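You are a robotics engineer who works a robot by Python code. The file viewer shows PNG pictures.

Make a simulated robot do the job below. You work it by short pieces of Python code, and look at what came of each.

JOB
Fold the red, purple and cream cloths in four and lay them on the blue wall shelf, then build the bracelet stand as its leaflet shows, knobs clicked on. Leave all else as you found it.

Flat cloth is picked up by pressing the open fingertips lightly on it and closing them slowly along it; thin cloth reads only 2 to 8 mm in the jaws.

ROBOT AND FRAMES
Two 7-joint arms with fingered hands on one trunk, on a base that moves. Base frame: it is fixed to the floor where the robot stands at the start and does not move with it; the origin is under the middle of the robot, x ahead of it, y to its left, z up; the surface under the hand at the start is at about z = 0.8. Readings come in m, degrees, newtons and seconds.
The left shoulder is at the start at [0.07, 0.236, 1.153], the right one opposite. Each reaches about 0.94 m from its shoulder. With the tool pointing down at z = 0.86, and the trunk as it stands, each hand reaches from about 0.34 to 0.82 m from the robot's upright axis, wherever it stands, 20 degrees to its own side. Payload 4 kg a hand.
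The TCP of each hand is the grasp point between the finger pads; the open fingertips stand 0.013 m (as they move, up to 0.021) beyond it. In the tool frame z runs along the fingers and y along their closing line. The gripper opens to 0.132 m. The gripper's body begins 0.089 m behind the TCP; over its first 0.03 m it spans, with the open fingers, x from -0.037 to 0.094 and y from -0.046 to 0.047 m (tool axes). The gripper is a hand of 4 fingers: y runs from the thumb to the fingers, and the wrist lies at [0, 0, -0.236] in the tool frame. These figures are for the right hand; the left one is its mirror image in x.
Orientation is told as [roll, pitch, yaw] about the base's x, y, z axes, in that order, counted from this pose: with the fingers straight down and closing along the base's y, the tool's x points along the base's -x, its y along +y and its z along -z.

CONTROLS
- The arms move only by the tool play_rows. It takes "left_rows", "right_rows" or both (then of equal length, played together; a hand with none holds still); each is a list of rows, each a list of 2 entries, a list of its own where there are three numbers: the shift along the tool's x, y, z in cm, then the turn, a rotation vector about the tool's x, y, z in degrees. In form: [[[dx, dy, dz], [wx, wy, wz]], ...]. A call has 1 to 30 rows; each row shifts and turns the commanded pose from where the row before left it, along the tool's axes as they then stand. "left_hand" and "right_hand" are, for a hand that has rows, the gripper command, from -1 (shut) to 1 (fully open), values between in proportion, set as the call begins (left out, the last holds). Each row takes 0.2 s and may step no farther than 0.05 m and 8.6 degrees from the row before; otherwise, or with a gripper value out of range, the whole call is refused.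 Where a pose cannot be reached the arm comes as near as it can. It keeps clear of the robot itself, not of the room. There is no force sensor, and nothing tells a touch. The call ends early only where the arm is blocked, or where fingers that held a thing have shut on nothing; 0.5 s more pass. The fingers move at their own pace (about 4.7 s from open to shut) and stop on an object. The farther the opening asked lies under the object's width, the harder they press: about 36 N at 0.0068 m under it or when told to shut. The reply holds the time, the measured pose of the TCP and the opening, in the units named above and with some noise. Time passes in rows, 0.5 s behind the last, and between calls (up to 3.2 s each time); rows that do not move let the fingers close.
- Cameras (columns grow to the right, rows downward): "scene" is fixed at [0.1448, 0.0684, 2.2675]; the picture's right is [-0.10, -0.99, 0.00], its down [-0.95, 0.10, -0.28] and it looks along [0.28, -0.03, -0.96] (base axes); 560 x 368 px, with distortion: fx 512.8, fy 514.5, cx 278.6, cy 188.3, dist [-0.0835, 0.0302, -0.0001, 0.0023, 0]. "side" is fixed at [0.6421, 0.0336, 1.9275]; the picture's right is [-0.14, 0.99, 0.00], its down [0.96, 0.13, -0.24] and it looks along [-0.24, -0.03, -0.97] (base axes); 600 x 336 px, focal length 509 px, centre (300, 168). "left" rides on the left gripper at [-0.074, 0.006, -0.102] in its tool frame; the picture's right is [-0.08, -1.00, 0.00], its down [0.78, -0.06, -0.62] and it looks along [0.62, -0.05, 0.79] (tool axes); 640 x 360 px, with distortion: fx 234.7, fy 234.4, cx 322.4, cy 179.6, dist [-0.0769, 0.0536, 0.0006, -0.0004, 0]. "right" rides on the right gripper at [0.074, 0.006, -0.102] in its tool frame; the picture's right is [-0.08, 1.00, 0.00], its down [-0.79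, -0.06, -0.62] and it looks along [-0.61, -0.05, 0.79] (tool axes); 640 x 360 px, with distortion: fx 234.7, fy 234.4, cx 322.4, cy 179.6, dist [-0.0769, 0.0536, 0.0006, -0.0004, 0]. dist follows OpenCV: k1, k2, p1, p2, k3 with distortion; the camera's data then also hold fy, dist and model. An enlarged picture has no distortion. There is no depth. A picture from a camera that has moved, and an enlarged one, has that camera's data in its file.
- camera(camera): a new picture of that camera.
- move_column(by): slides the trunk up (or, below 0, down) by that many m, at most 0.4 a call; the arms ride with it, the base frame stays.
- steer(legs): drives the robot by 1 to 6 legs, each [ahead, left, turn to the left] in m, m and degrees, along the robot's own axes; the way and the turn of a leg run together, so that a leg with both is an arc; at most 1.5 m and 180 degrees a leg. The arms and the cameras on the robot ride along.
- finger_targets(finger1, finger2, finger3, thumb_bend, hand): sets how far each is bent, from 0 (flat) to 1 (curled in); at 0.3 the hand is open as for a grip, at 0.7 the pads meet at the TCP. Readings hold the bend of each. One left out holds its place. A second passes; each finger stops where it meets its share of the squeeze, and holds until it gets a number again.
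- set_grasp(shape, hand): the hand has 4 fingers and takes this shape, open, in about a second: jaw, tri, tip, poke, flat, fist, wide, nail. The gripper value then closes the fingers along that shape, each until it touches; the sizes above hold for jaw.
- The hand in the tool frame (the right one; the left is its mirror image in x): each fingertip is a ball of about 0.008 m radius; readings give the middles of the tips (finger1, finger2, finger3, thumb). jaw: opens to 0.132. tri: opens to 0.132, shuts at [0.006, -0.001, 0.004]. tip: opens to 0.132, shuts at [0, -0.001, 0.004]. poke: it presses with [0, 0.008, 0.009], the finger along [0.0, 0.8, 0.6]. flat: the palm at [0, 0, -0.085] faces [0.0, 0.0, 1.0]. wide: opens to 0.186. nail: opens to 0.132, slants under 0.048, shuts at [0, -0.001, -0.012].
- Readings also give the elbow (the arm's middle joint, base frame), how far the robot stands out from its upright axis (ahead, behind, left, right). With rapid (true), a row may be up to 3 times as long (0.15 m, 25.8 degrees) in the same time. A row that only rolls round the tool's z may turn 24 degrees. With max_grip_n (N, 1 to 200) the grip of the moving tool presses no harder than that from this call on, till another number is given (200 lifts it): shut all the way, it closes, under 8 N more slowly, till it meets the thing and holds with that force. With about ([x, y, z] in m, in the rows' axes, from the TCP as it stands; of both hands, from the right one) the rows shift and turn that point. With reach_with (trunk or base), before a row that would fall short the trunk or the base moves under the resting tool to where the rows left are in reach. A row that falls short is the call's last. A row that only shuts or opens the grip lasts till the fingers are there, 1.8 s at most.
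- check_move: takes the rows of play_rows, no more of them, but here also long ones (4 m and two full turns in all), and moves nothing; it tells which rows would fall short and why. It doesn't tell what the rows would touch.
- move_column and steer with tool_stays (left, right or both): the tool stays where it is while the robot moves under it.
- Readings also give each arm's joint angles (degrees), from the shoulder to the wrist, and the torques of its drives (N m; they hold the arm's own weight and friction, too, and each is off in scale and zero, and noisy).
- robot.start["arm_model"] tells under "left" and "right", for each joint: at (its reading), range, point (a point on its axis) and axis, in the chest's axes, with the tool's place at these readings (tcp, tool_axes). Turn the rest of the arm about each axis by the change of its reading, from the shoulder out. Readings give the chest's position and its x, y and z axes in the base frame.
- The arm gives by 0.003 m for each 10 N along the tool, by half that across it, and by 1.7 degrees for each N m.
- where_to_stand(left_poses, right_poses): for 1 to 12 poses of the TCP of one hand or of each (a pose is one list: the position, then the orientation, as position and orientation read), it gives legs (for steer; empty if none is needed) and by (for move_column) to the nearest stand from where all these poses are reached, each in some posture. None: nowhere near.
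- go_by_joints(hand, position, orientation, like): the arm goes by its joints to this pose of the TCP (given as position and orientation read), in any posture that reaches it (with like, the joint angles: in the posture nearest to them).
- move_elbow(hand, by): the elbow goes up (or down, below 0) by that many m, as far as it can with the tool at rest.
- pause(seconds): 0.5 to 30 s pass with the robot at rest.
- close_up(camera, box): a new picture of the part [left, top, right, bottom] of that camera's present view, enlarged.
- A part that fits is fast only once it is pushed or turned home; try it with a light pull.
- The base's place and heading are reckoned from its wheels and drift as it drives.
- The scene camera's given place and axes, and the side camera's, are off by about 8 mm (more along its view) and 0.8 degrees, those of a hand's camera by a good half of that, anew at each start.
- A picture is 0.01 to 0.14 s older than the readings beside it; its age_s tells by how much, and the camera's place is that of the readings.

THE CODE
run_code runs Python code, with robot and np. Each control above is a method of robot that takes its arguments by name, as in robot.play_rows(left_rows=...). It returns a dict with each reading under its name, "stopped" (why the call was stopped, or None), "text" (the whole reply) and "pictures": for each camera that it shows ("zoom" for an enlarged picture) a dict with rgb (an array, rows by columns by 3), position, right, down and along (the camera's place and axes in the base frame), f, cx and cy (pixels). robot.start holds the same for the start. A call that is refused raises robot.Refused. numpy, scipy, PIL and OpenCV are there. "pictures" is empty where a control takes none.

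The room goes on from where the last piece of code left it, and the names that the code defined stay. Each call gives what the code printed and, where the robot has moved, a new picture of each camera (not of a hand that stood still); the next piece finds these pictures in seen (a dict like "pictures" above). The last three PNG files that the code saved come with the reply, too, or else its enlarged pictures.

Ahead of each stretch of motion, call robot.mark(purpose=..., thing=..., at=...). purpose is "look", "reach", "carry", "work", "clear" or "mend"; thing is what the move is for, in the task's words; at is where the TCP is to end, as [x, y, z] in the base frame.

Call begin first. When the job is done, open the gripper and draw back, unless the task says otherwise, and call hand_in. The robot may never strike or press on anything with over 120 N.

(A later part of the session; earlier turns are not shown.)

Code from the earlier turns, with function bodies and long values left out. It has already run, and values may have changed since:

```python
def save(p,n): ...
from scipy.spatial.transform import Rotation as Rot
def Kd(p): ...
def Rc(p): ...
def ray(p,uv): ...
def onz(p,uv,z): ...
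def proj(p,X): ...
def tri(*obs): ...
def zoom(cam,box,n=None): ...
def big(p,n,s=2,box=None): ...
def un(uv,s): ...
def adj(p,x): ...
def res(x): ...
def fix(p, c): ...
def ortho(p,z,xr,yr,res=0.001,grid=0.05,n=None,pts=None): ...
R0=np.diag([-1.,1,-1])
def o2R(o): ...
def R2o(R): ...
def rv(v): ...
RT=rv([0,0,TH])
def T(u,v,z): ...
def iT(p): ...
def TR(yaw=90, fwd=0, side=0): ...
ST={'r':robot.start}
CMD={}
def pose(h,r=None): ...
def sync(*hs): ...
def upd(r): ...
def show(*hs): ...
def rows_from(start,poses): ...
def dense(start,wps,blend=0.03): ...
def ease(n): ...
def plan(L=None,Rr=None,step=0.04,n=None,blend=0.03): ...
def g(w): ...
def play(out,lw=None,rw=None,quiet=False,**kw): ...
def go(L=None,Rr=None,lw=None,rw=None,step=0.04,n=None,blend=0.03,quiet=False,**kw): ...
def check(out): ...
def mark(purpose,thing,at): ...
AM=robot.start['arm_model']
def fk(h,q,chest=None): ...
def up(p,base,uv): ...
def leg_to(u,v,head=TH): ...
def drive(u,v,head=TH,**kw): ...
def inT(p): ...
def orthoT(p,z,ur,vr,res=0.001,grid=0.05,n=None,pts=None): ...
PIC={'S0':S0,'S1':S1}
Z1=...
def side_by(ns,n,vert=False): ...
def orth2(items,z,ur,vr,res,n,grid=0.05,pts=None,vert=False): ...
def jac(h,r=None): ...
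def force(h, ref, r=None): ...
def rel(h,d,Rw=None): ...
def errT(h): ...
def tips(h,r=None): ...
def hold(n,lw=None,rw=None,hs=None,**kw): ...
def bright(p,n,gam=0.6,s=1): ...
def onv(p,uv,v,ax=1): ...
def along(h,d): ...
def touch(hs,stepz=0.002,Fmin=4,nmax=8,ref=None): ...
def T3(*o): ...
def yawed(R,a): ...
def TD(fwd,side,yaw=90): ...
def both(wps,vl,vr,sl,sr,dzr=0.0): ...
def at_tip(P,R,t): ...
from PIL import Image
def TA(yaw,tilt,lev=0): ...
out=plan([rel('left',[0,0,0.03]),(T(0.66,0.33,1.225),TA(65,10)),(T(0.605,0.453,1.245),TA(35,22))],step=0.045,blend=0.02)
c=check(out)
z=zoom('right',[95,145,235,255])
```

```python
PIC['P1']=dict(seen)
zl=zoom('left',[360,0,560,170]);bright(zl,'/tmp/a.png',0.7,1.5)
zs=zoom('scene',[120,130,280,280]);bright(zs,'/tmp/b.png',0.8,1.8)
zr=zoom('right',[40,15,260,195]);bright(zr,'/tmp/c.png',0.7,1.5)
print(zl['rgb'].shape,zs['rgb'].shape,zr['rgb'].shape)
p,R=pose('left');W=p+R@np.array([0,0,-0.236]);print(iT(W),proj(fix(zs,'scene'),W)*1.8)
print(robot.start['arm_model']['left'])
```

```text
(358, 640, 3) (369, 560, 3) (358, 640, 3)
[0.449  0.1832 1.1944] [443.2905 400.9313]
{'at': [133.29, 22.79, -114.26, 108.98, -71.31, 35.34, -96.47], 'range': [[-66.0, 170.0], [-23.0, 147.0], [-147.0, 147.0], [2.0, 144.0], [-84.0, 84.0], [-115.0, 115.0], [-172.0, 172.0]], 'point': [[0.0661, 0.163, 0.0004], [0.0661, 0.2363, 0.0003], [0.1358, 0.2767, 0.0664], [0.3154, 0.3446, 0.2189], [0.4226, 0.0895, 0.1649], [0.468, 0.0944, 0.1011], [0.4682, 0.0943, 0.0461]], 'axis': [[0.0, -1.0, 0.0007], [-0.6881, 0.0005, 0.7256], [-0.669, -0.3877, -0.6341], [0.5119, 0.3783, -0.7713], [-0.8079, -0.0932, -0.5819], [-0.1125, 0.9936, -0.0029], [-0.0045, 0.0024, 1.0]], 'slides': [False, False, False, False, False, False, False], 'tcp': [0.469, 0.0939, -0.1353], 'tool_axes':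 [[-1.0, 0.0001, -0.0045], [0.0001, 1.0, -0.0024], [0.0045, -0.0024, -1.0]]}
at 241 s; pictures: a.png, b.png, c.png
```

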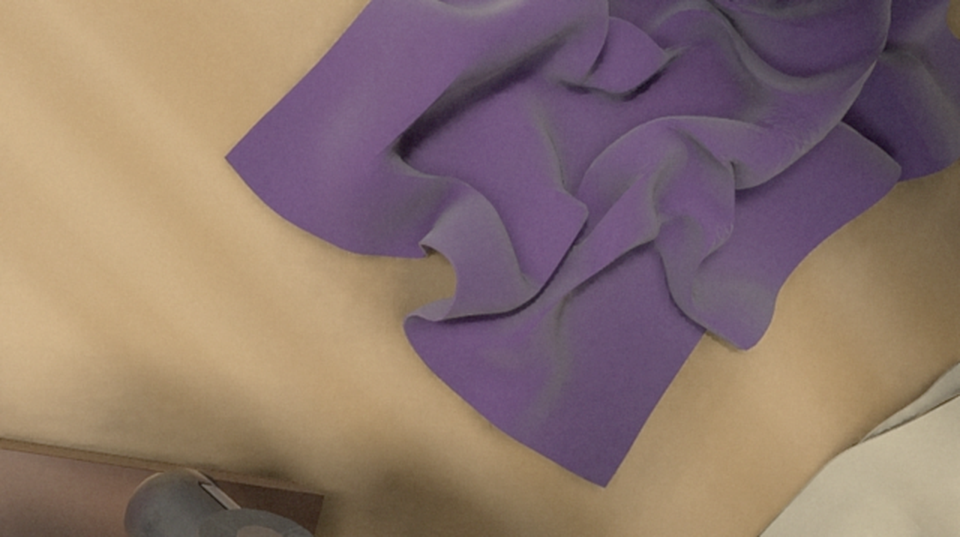

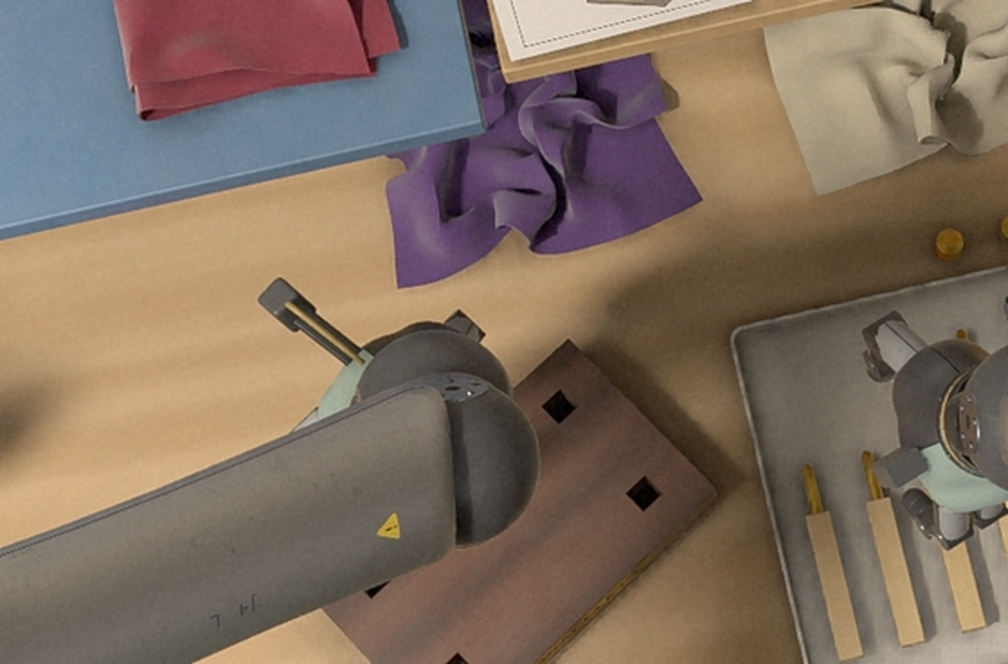

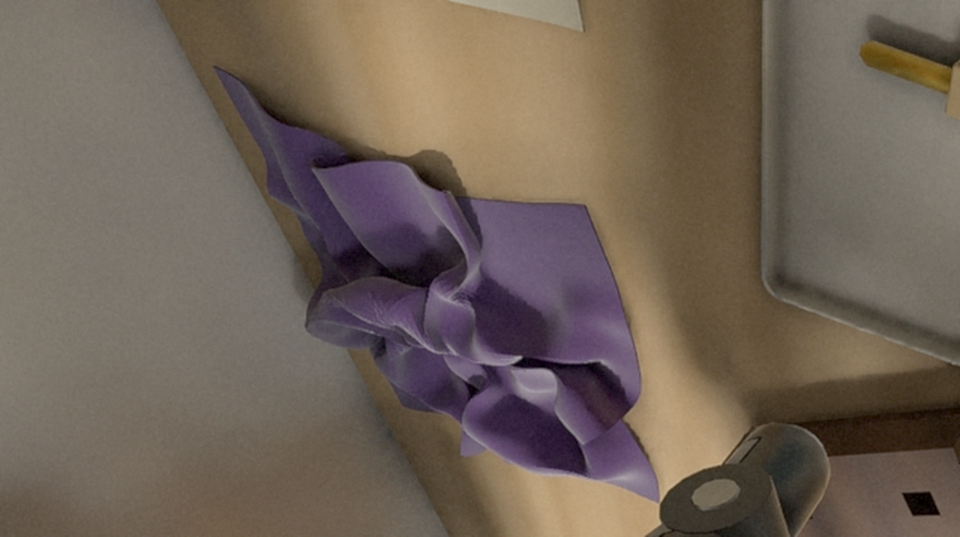

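```python
zsf=fix(zs,'scene')
for nm,a,b,c in(('NL',(226,158),(658,501),(399,288)),('NR',(605,487),(585,205),(702,202))):
    print(nm,iT(onz(zl,un(a,1.5),0.803)),iT(onz(zr,un(b,1.5),0.807)),iT(onz(zsf,un(c,1.8),0.803)));T3((zl,un(a,1.5)),(zr,un(b,1.5)))
orth2([zl,zsf],0.803,(0.58,0.80),(0.0,0.30),0.0005,'/tmp/a.png',0.02)
def ik(h,P,R,q0=None,it=60):
    q=np.array(q0 if q0 is not None else ST['r'][h+'_joint angles'],float)
    # offset between told pose and model
    p0,R0_,_,_=fk(h,np.array(ST['r'][h+'_joint angles']));dp=pose(h)[0]-p0
    lo,hi=np.array(AM[h]['range']).T
    for i in range(it):
        p,Rt,pts,axs=fk(h,q)
        e=np.r_[P-dp-p,Rot.from_matrix(R@Rt.T).as_rotvec()*0.3]
        n=np.linalg.norm(e)
        if n<1e-4:break
        if n>0.03:e*=0.03/n
        J=np.array([np.r_[np.cross(a,p-x),a*0.3] for a,x in zip(axs,pts)]).T
        q=np.clip(q+np.degrees(J.T@np.linalg.solve(J@J.T+1e-5*np.eye(6),e)),lo,hi)
    return q,n
def shelfgap(h,q):
    p,Rt,pts,axs=fk(h,q);U=np.array([iT(x) for x in pts])
    def d(x):
        o=[]
        for lo,hi in(((0.618,0.146,1.098),(0.9,0.93,1.13)),((0.645,-0.4,1.105),(0.9,0.125,1.14))):
            o.append(np.linalg.norm(x-np.clip(x,lo,hi)))
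        return min(o)
    fa=min(d(U[4]+(U[3]-U[4])*t) for t in np.linspace(0,1,30))
    return dict(j6=round(d(U[5]),3),j5=round(d(U[4]),3),fore=round(fa,3),P5=U[4].round(3),P6=U[5].round(3),elb=U[3].round(3))
print([k for k in ST['r'] if 'left' in k])
for tilt in(18,22,26):
    q,n=ik('left',T(0.662,0.232,0.825),TA(35,tilt));print(tilt,q.round(),n,shelfgap('left',q))
for tilt in(14,18,22):
    q,n=ik('right',T(0.68,0.05,0.83),TA(145,-tilt));print(tilt,q.round(),n,shelfgap('right',q))
```

```text
NL [0.6441 0.2445 0.803 ] [0.6432 0.239  0.807 ] [0.6412 0.2471 0.803 ]
[0.645  0.2442 0.8034] [0.001, 0.001]
NR [0.6577 0.0344 0.803 ] [0.6556 0.0335 0.807 ] [0.6543 0.0353 0.803 ]
[0.6575 0.0353 0.8044] [0.0003, 0.0003]
['left_position', 'left_orientation', 'left_gripper_width', 'left_shape', 'left_bend', 'left_fingertips', 'left_joint angles', 'left_joint torques', 'left_elbow', 'trunk travel left (down, up)']
18 [ 111.   -3. -140.   75.  -52.   16.  -66.] 6.352235016618982e-06 {'j6': np.float64(0.05), 'j5': np.float64(0.058), 'fore': np.float64(0.058), 'P5': array([0.56 , 0.174, 1.118]), 'P6': array([0.599, 0.19 , 1.052]), 'elb': array([0.4  , 0.346, 1.274])}
22 [ 111.   -4. -141.   77.  -53.   11.  -64.] 3.782064793370996e-06 {'j6': np.float64(0.061), 'j5': np.float64(0.07), 'fore': np.float64(0.07), 'P5': array([0.548, 0.163, 1.112]), 'P6': array([0.586, 0.182, 1.046]), 'elb': array([0.399, 0.338, 1.276])}
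26 [ 111.   -6. -141.   79.  -54.    8.  -61.] 3.1364526086621803e-06 {'j6': np.float64(0.074), 'j5': np.float64(0.082), 'fore': np.float64(0.082), 'P5': array([0.536, 0.153, 1.105]), 'P6': array([0.574, 0.173, 1.039]), 'elb': array([0.397, 0.328, 1.277])}
14 [ 107.    0. -135.   66.  -57.   19.  -76.] 1.1776544198281351e-06 {'j6': np.float64(0.046), 'j5': np.float64(0.05), 'fore': np.float64(0.05), 'P5': array([0.592, 0.103, 1.128]), 'P6': array([0.63 , 0.084, 1.062]), 'elb': array([ 0.407, -0.068,  1.253])}
18 [ 107.   -0. -135.   69.  -58.   14.  -74.] 1.580615581630827e-06 {'j6': np.float64(0.055), 'j5': np.float64(0.05), 'fore': np.float64(0.05), 'P5': array([0.581, 0.112, 1.124]), 'P6': array([0.617, 0.093, 1.057]), 'elb': array([ 0.406, -0.066,  1.256])}
22 [ 108.   -1. -135.   72.  -58.    9.  -71.] 2.3694372805484715e-06 {'j6': np.float64(0.066), 'j5': np.float64(0.055), 'fore': np.float64(0.055), 'P5': array([0.569, 0.121, 1.119]), 'P6': array([0.605, 0.102, 1.052]), 'elb': array([ 0.405, -0.061,  1.257])}
at 241 s; pictures: a.png
```

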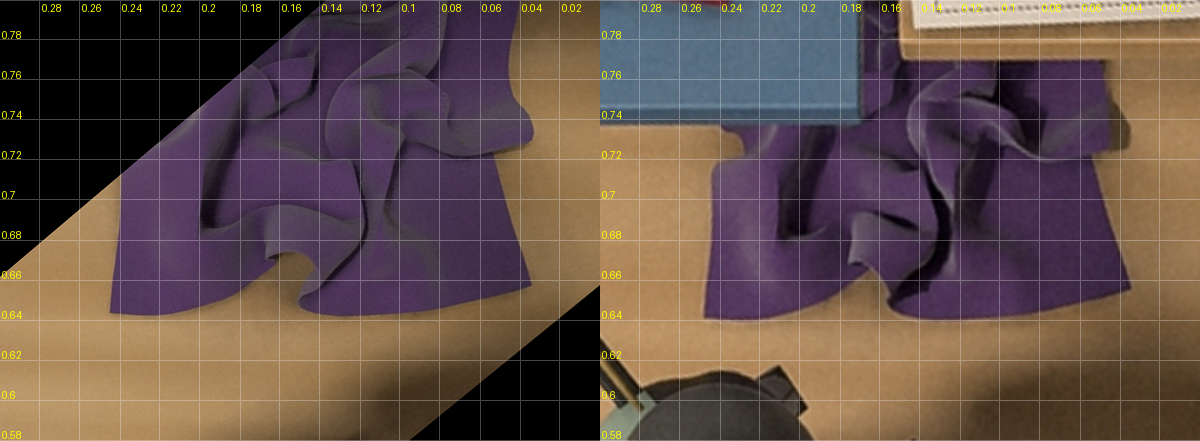

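```python
TIPO=(0,-0.001,0.005)
mark('reach','purple cloth',T(0.661,0.222,0.815))
r=upd(robot.set_grasp(shape='tip',hand='right'))
RL=TA(38,24,1.0);RR=TA(148,-24,1.0)
pl_=at_tip((0.6629,0.2225,0.827),RL,TIPO)
out=plan([(T(0.59,0.228,0.88),RL),pl_],[(T(0.50,-0.06,0.94),TA(130,-10)),(T(0.575,-0.035,0.90),RR)],step=0.035)
c=check(out)
if c.startswith('every'):
    r=play(out,lw=0.023,rw=0.06)
    print(tips('left'));print(shelfgap('left',np.array(r['left_joint angles'])))
```

```text
every row is in reach
left fingertips at the last pose, as now bent (base frame): [[0.568, 0.383, 0.853], [0.616, 0.316, 0.825], [0.539, 0.353, 0.834], [0.646, 0.286, 0.827]]
right fingertips at the last pose, as now bent (base frame): [[0.548, -0.062, 0.918], [0.545, -0.034, 0.895], [0.512, -0.042, 0.897], [0.607, 0.099, 0.894]]
left t=245.8 uvz [0.661  0.2206 0.8302] err mm [ 0.3 -1.4 -1.4] deg [ 0.1 -0.2  0.1] w 0.0221 q [105.8, -3.1, -130.2, 72.3, -65.7, 5.0, -66.4] elb [0.4063 0.3388 1.249 ]
right t=245.8 uvz [ 0.575  -0.0366  0.8986] err mm [ 0.  -1.6 -1.4] deg [ 0.   0.1 -0. ] w 0.0605 q [120.3, 20.7, -127.8, 108.9, -67.9, -2.8, -65.2] elb [ 0.3656 -0.189   1.3261]
[[0.6099 0.3095 0.8522]
 [0.6501 0.2378 0.8239]
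 [0.5766 0.2839 0.8327]
 [0.6766 0.2046 0.826 ]]
{'j6': np.float64(0.06), 'j5': np.float64(0.066), 'fore': np.float64(0.066), 'P5': array([0.553, 0.136, 1.117]), 'P6': array([0.584, 0.159, 1.048]), 'elb': array([0.408, 0.339, 1.248])}
at 246 s; pictures: scene, right, left, side
```

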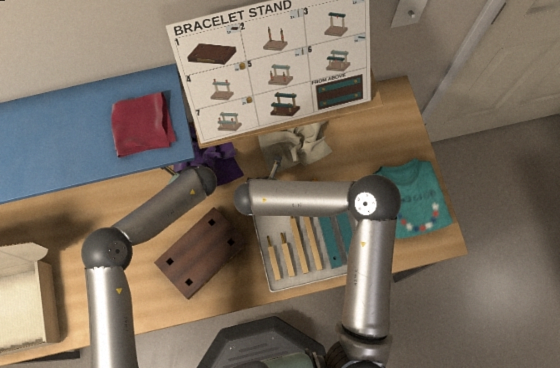

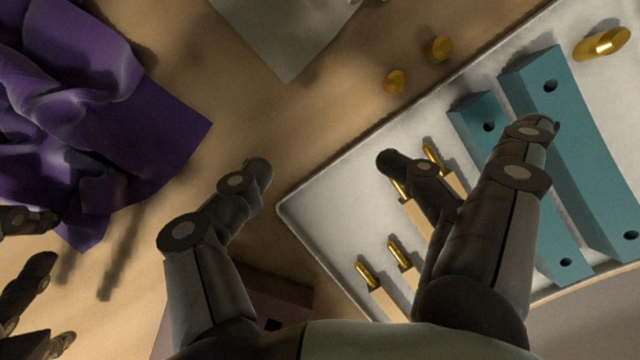

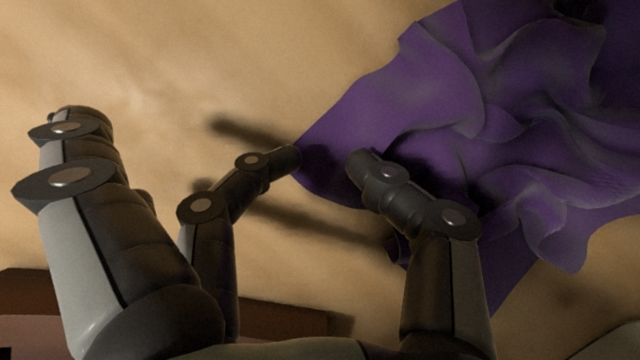

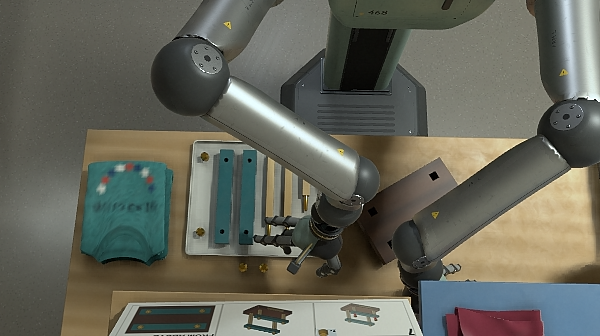

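```python
def overlay(p,pts,n,gam=0.7,s=1.5):
    from PIL import ImageDraw
    im=(255*(p['rgb']/255.)**gam).astype('u1');I=Image.fromarray(im).resize((int(im.shape[1]*s),int(im.shape[0]*s)),Image.LANCZOS);d=ImageDraw.Draw(I)
    for k,(x,c) in enumerate(pts):
        a=(proj(p,T(*x))+.5)*s-.5;d.ellipse([a[0]-4,a[1]-4,a[0]+4,a[1]+4],outline=c)
    I.save(n)
zl=zoom('left',[240,90,440,230]);t=tips('left')
overlay(zl,[(t[1],'red'),(t[3],'red'),((t[1][0],t[1][1],0.803),'lime'),((t[3][0],t[3][1],0.803),'lime'),((0.6445,0.2445,0.803),'cyan')],'/tmp/a.png')
zr=zoom('right',[0,60,280,320]);overlay(zr,[(t[1],'red'),(t[3],'red'),((t[1][0],t[1][1],0.803),'lime'),((t[3][0],t[3][1],0.803),'lime'),((0.6445,0.2445,0.803),'cyan'),((0.657,0.0345,0.806),'cyan')],'/tmp/b.png')
```

```text
at 246 s; pictures: a.png, b.png
```

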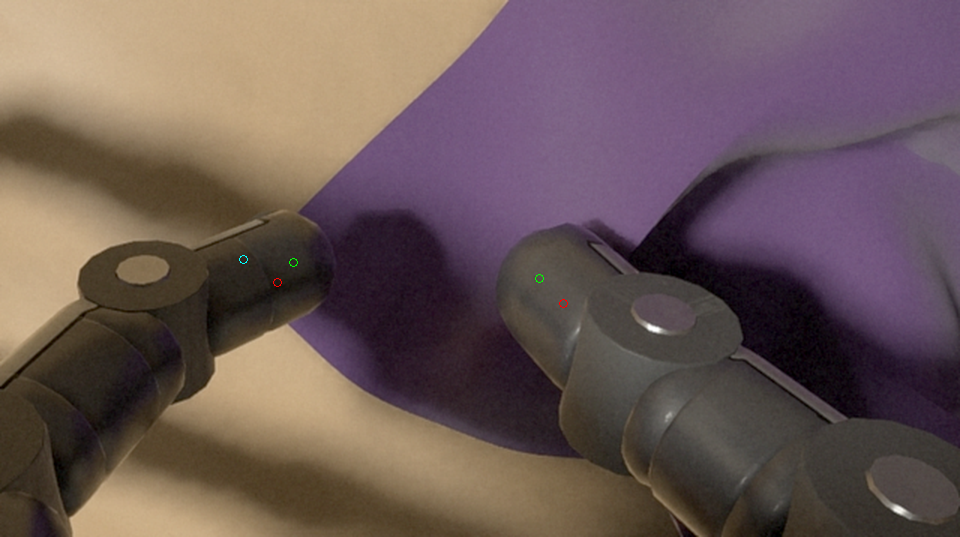

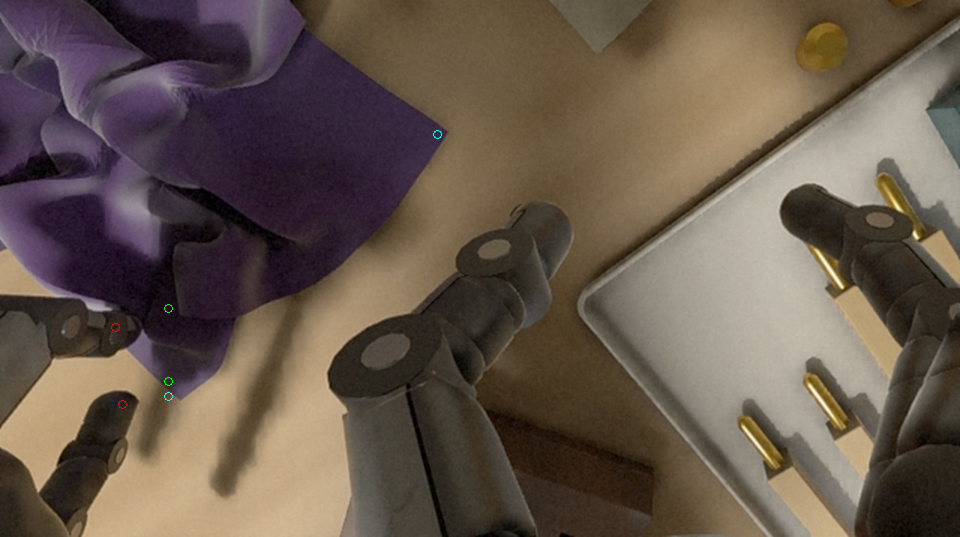

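```python
ref=ST['r'];RL=TA(38,24,-1.3)
r=go([at_tip((0.6625,0.2240,0.8105),RL,TIPO)],step=0.008)
print(tips('left'),force('left',ref))
touch(['left'],0.002,4,4,ref);print(tips('left'))
```

```text
left t=246.8 uvz [0.6603 0.2226 0.8149] err mm [ 0.1 -1.  -0.1] deg [0.1 0.1 0.1] w 0.0221 q [104.0, -0.7, -128.9, 74.3, -64.2, 0.9, -66.6] elb [0.4103 0.3537 1.239 ]
[[0.6103 0.3129 0.8336]
 [0.6509 0.2388 0.8098]
 [0.5769 0.2872 0.8142]
 [0.6758 0.2062 0.8114]] [0.0646 0.4025 2.5174]
0 left z cmd 0.8130 meas 0.8148 F [0.2 1.4 4.8]
[[0.6106 0.3128 0.8332]
 [0.6511 0.2386 0.8097]
 [0.5772 0.2871 0.8138]
 [0.6754 0.2072 0.8123]]
at 247 s; pictures: scene, left, side
```

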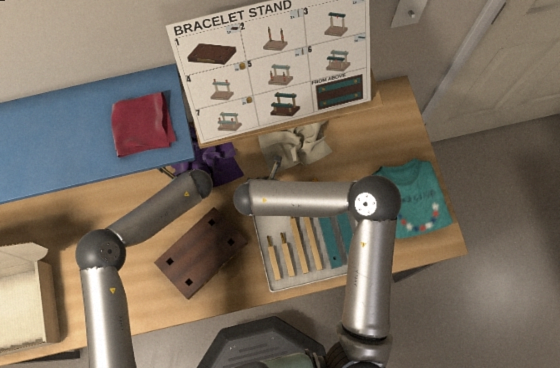

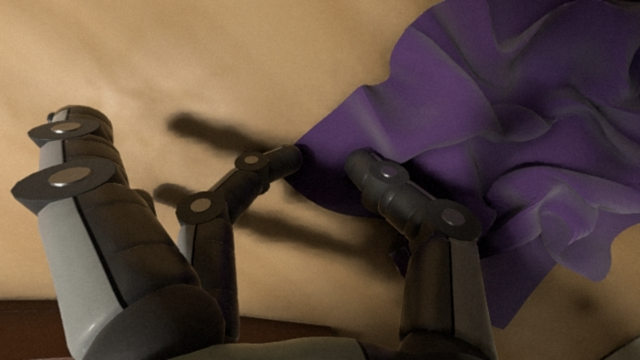

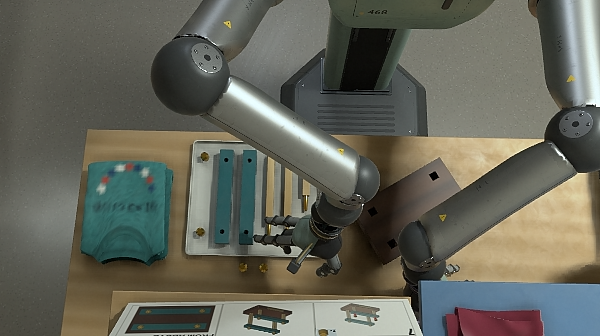

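```python
r=hold(5,lw=0.0,max_grip_n=20)
print(tips('left'),force('left',ref),r['left_bend'])
zl=zoom('left',[240,90,440,230]);bright(zl,'/tmp/a.png',0.6,1.5)
zr=zoom('right',[0,170,160,310]);bright(zr,'/tmp/b.png',0.6,1.5)
```

```text
left t=250.3 uvz [0.661  0.2216 0.8153] err mm [ 0.8 -2.   2.3] deg [0.1 0.1 0.1] w 0.0 q [103.0, -0.2, -127.2, 73.5, -65.5, -0.2, -67.7] elb [0.4116 0.3563 1.2339]
[[0.6289 0.2985 0.8222]
 [0.6608 0.2262 0.8095]
 [0.5897 0.2785 0.8047]
 [0.6668 0.2166 0.8117]] [ 0.8001 -0.0313  5.8066] [0.25, 0.71, 0.16, 0.7]
at 250 s; pictures: scene, left, side, a.png, b.png
```

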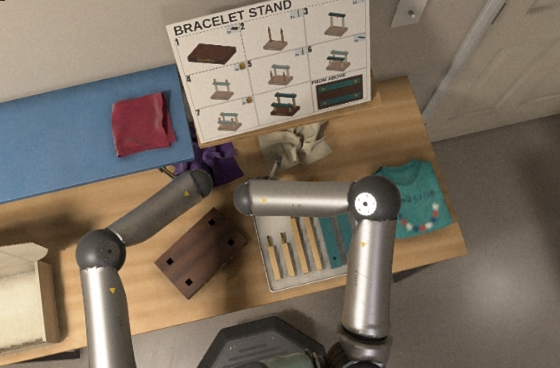

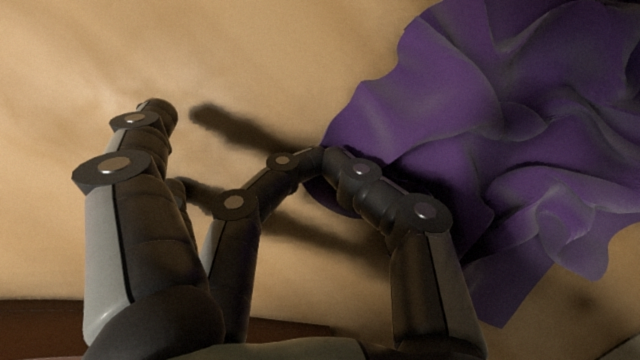

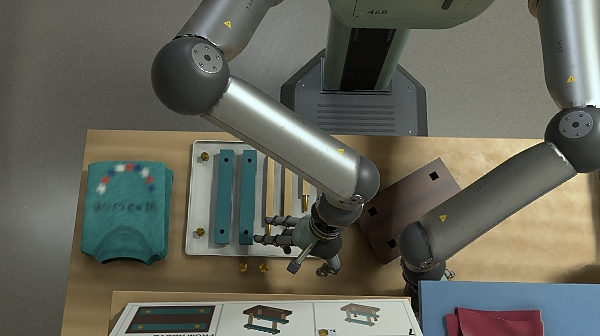

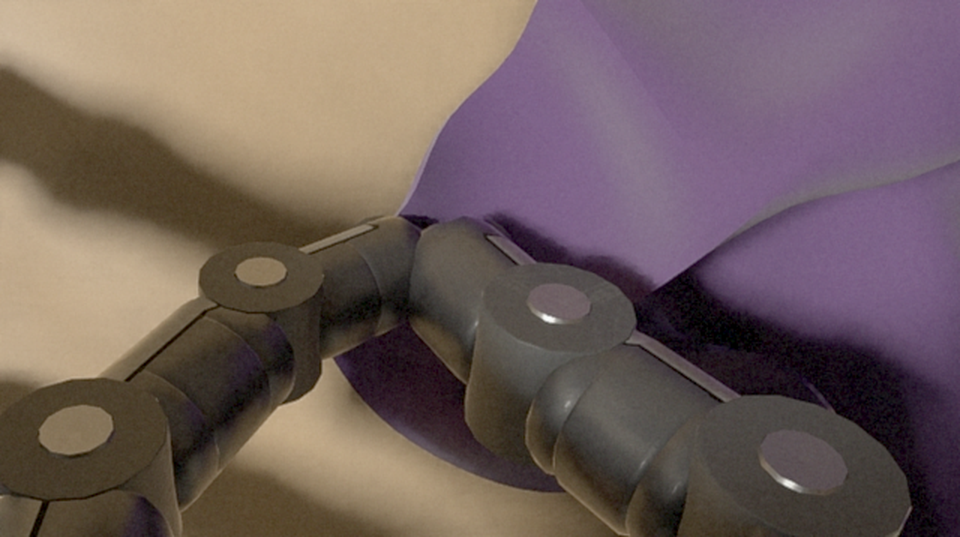

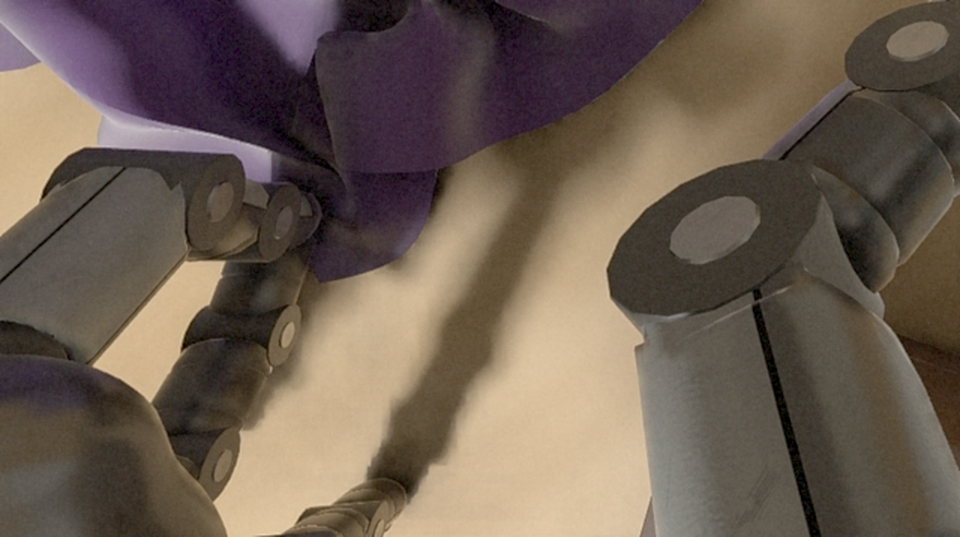

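```python
mark('mend','purple cloth',T(0.654,0.232,0.83))
RL=TA(38,21,0.0)
r=go([rel('left',[0,0,0.010]),at_tip((0.654,0.234,0.826),RL,TIPO)],step=0.01,blend=0.004)
r=hold(4,lw=0.023)
print(shelfgap('left',np.array(r['left_joint angles'])))
zl=zoom('left',[240,90,440,230]);t=tips('left');print(t)
overlay(zl,[(t[1],'red'),(t[3],'red'),((t[1][0],t[1][1],0.80),'lime'),((t[3][0],t[3][1],0.80),'lime')],'/tmp/a.png')
zr=zoom('right',[0,170,160,310]);overlay(zr,[(t[1],'red'),(t[3],'red'),((t[1][0],t[1][1],0.80),'lime'),((t[3][0],t[3][1],0.80),'lime')],'/tmp/b.png')
```

```text
left t=251.4 uvz [0.6526 0.2321 0.8298] err mm [ 0.6 -1.6 -0.9] deg [-0.1  0.  -0. ] w 0.0 q [104.9, 2.5, -125.9, 75.5, -66.8, 3.1, -69.1] elb [0.4103 0.3717 1.246 ]
left t=253.0 uvz [0.6526 0.2322 0.8295] err mm [ 0.6 -1.5 -1.2] deg [-0. -0. -0.] w 0.0246 q [104.8, 2.5, -125.9, 75.4, -66.8, 3.1, -69.1] elb [0.4103 0.3717 1.246 ]
{'j6': np.float64(0.058), 'j5': np.float64(0.061), 'fore': np.float64(0.061), 'P5': array([0.557, 0.163, 1.124]), 'P6': array([0.583, 0.182, 1.052]), 'elb': array([0.411, 0.372, 1.245])}
[[0.604  0.3235 0.8492]
 [0.6418 0.2487 0.8253]
 [0.5748 0.2929 0.8275]
 [0.667  0.2156 0.8271]]
at 253 s; pictures: scene, left, side, a.png, b.png
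```

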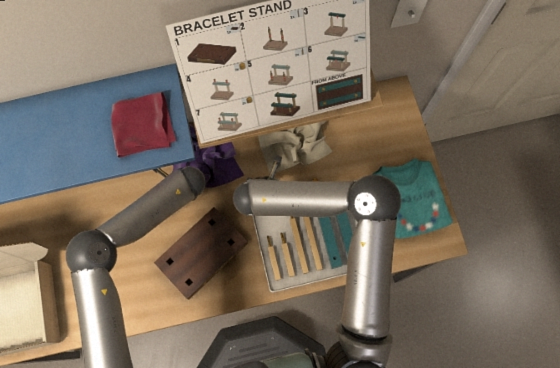

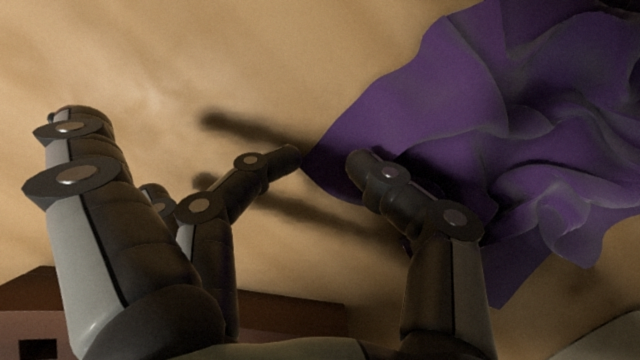

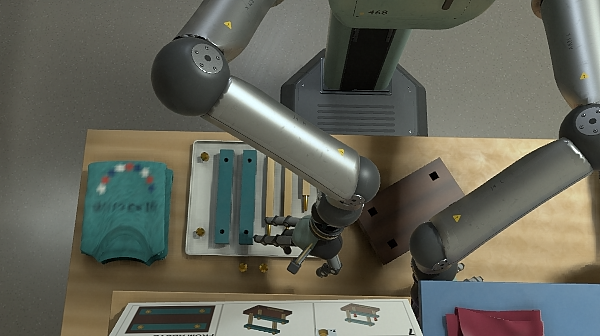

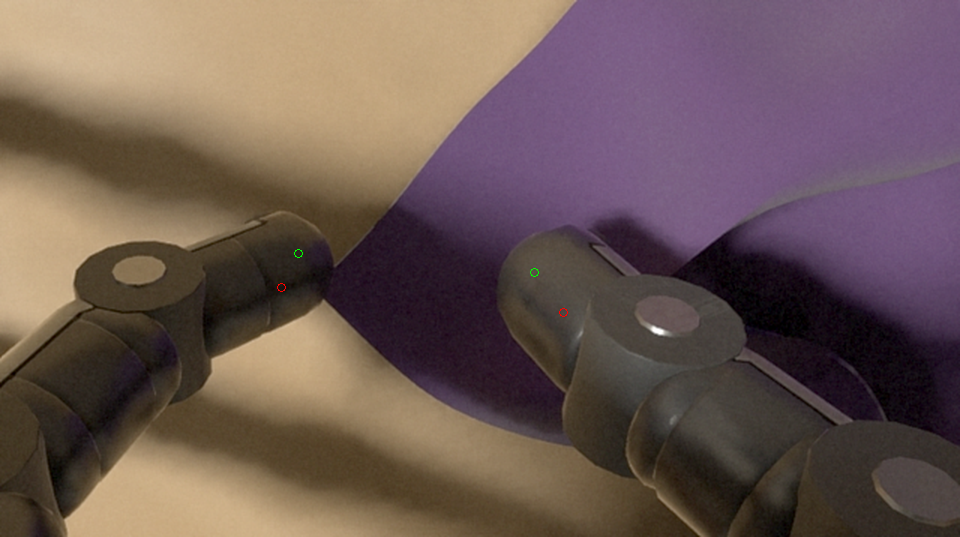

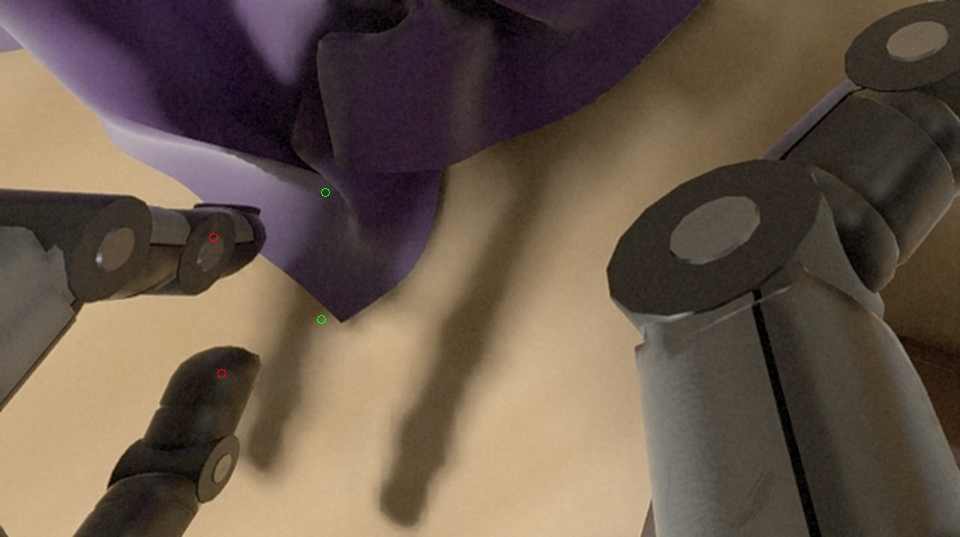

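```python
print(ST['r']['left_fingertips'])
print(iT(onz(zl,un((322,283),1.5),0.802)))
ref=ST['r'];RL=TA(38,22,2.6)
r=go([at_tip((0.6590,0.2225,0.8175),RL,TIPO),at_tip((0.6590,0.2225,0.8075),RL,TIPO)],step=0.008,blend=0.003)
print(tips('left'),force('left',ref))
touch(['left'],0.002,7,3,ref);print(tips('left'))
zl=zoom('left',[240,90,440,230]);bright(zl,'/tmp/a.png',0.6,1.5)
zr=zoom('right',[0,170,160,310]);bright(zr,'/tmp/b.png',0.6,1.5)
```

```text
[[-0.0238, 0.1018, -0.012], [-0.0001, 0.0196, 0.0045], [0.023, 0.0957, -0.0067], [-0.0002, -0.022, 0.0027]]
[0.6411 0.2424 0.802 ]
left t=254.5 uvz [0.659  0.2195 0.8151] err mm [ 1.9 -2.4  2.9] deg [ 0.  -0.5  0. ] w 0.0248 q [102.1, -2.9, -127.5, 68.2, -68.2, 4.4, -69.7] elb [0.4105 0.3393 1.2281]
[[0.6089 0.309  0.8389]
 [0.6479 0.236  0.8117]
 [0.5741 0.2834 0.8212]
 [0.6731 0.2043 0.8122]] [ 1.1558 -1.3972  8.7434]
0 left z cmd 0.8102 meas 0.8152 F [ 1.7 -2.5 13. ]
[[0.6093 0.3081 0.8383]
 [0.6485 0.235  0.8117]
 [0.5746 0.2825 0.8206]
 [0.6731 0.2043 0.812 ]]
at 255 s; pictures: scene, left, side, a.png, b.png
```

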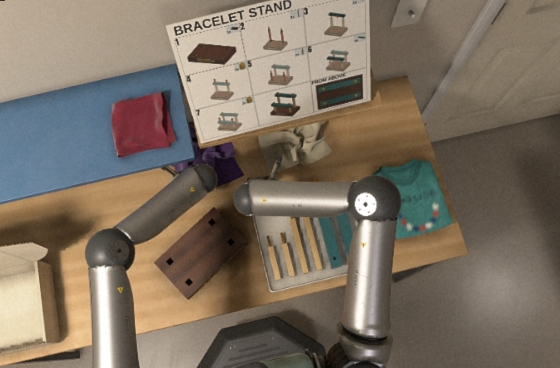

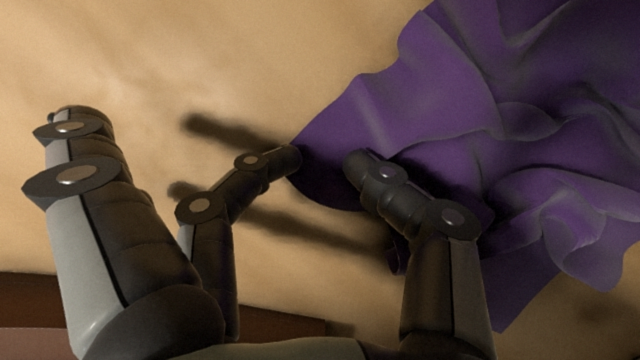

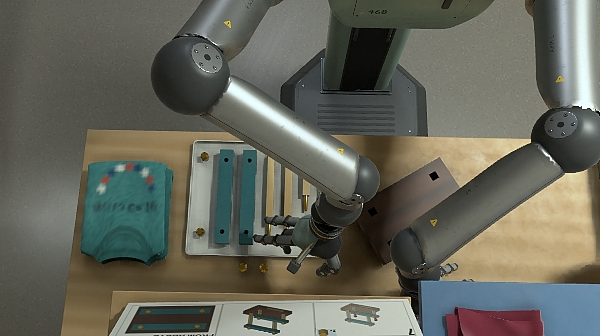

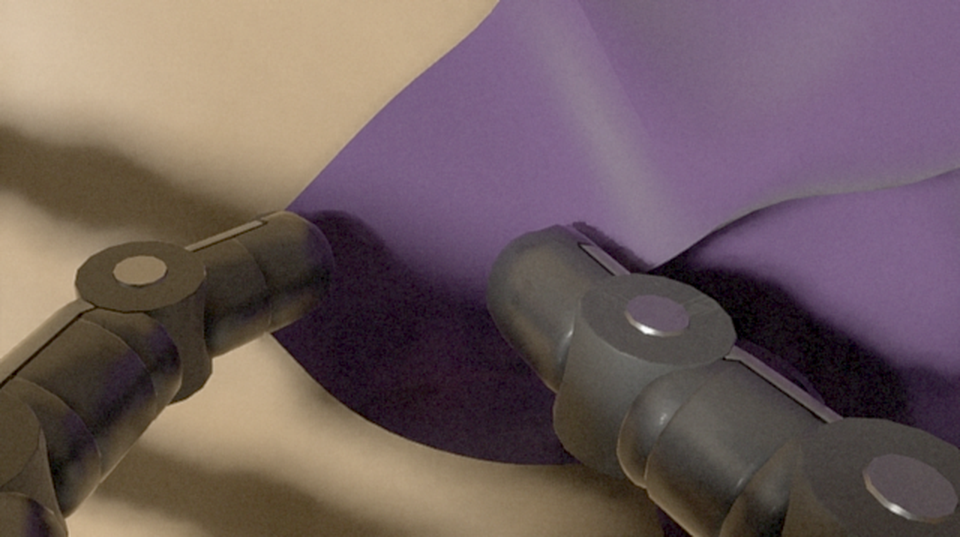

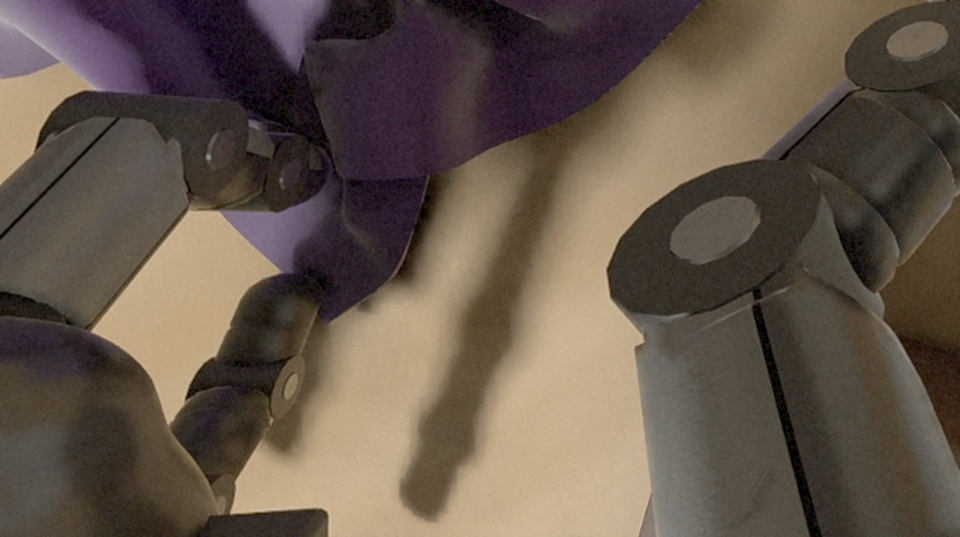

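```python
p,R=CMD['left'];th=p+R@np.array([0,-0.022,0.004]);RL=TA(38,22,0.0)
r=go([(th-RL@np.array([0,-0.022,0.004])+[0,0,0.0008],RL)],n=2)
print(tips('left'),force('left',ref))
r=hold(4,lw=0.006)
print(tips('left'),force('left',ref),r['left_bend'])
zl=zoom('left',[240,90,440,230]);bright(zl,'/tmp/a.png',0.6,1.5)
zr=zoom('right',[0,170,160,310]);bright(zr,'/tmp/b.png',0.6,1.5)
```

```text
left t=256.1 uvz [0.659  0.2195 0.8151] err mm [ 1.8 -2.8  5. ] deg [-0.4 -0.7  0.1] w 0.0211 q [102.6, -0.1, -126.6, 72.0, -65.8, 1.8, -68.8] elb [0.4116 0.3566 1.2321]
[[0.6098 0.3106 0.8339]
 [0.6483 0.236  0.8107]
 [0.5751 0.2849 0.8163]
 [0.6727 0.205  0.8119]] [-0.5675 -1.494  12.3613]
STOPPED: stopped in row 4 (left hand): the held thing left the tool; the commanded pose is now the measured one
time_s: 258.4
left_position: [0.6265, 0.2996, 0.8154]
left_orientation: [-0.5, -22.2, 45.3]
left_gripper_width: 0.0046
left_shape: tip
left_bend: [0.0, 0.69, 0.04, 0.69]
left_fingertips: [[-0.0236, 0.1027, -0.0118], [0.0002, 0.0109, 0.0047], [0.0237, 0.099, -0.0095], [-0.0005, -0.0122, 0.0045]]
left_joint angles: [102.8, -0.1, -126.6, 72.3, -66.1, 1.8, -68.7]
left_joint torques: [24.05, 1.6, 4.59, -3.2, 0.41, -0.04, 0.3]
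left_elbow: [0.3649, 0.4038, 1.2329]
right_position: [0.5748, 0.034, 0.8987]
right_orientation: [1.0, 23.9, 155.0]
right_gripper_width: 0.0605
right_shape: tip
right_bend: [0.
left t=258.4 uvz [0.6583 0.221  0.8154] err mm [ 1.1 -1.3  5.3] deg [-0.2 -0.5  0.1] w 0.0046 q [102.8, -0.1, -126.6, 72.3, -66.1, 1.8, -68.7] elb [0.4114 0.3563 1.2329]
[[0.6085 0.3127 0.8344]
 [0.6529 0.2305 0.8109]
 [0.5772 0.2831 0.8144]
 [0.6676 0.2127 0.8115]] [-1.4846  0.1831  4.2003] [0.0, 0.69, 0.04, 0.69]
at 258 s; pictures: scene, left, side, a.png, b.png
```

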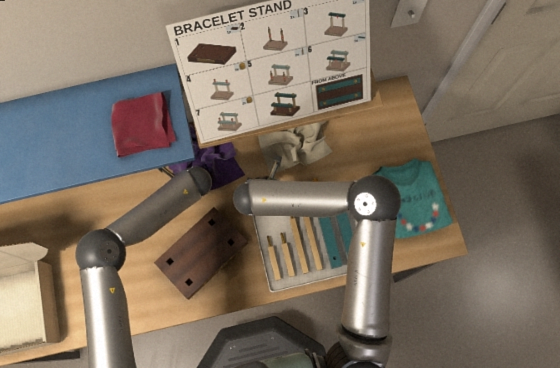

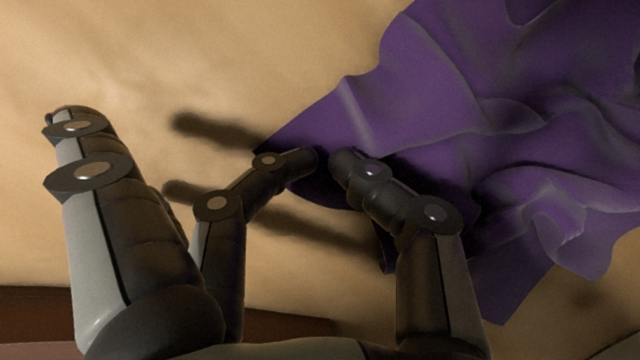

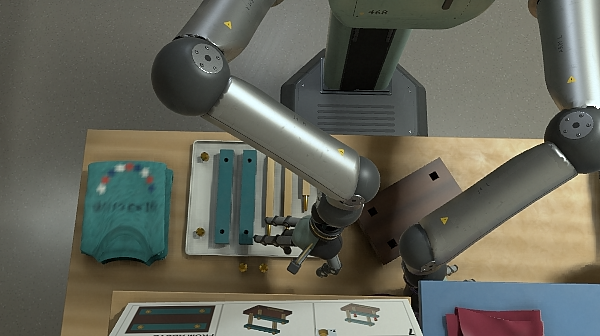

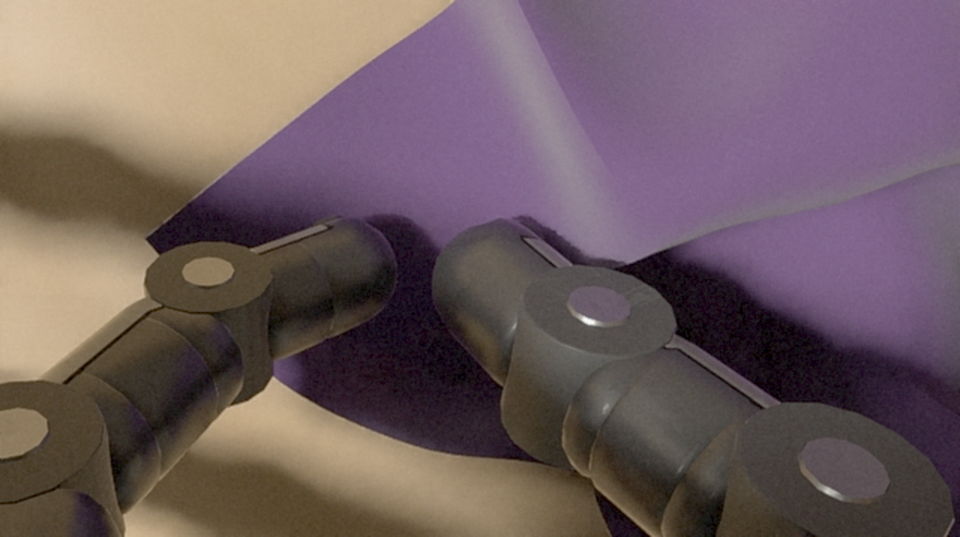

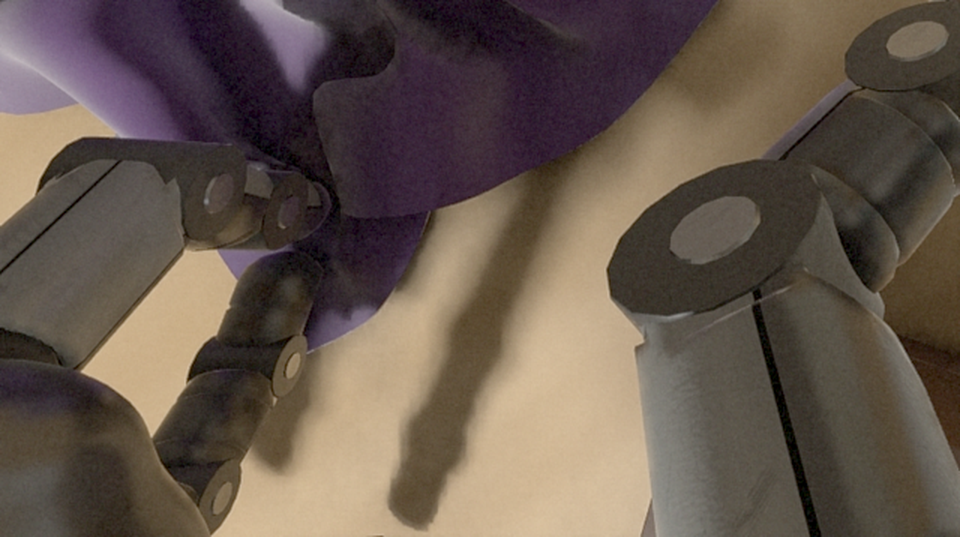

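```python
mark('mend','purple cloth',T(0.648,0.236,0.815))
RL=TA(38,21,-3.0)
r=go([rel('left',[0,0,0.007]),at_tip((0.647,0.238,0.823),RL,TIPO)],step=0.008,blend=0.003,lw=0.029)
r=hold(2,hs=['left'])
zl=zoom('left',[240,90,440,230]);t=tips('left');print(t)
overlay(zl,[(t[1],'red'),(t[3],'red'),((t[1][0],t[1][1],0.80),'lime'),((t[3][0],t[3][1],0.80),'lime')],'/tmp/a.png')
zr=zoom('right',[0,170,160,310]);overlay(zr,[(t[1],'red'),(t[3],'red'),((t[1][0],t[1][1],0.80),'lime'),((t[3][0],t[3][1],0.80),'lime')],'/tmp/b.png')
```

```text
left t=259.8 uvz [0.6448 0.237  0.8258] err mm [-0.  -0.9 -1.8] deg [0.2 0.3 0.2] w 0.0292 q [105.2, 6.1, -125.1, 81.3, -64.7, -0.7, -67.4] elb [0.4088 0.393  1.2479]
left t=260.3 uvz [0.6449 0.237  0.8259] err mm [ 0.1 -0.9 -1.7] deg [0.2 0.3 0.2] w 0.0289 q [105.2, 6.1, -125.1, 81.2, -64.7, -0.6, -67.4] elb [0.4088 0.393  1.2479]
[[0.5966 0.3302 0.841 ]
 [0.6334 0.2564 0.8211]
 [0.5617 0.3033 0.8241]
 [0.6599 0.2191 0.8235]]
at 260 s; pictures: scene, left, side, a.png, b.png
```

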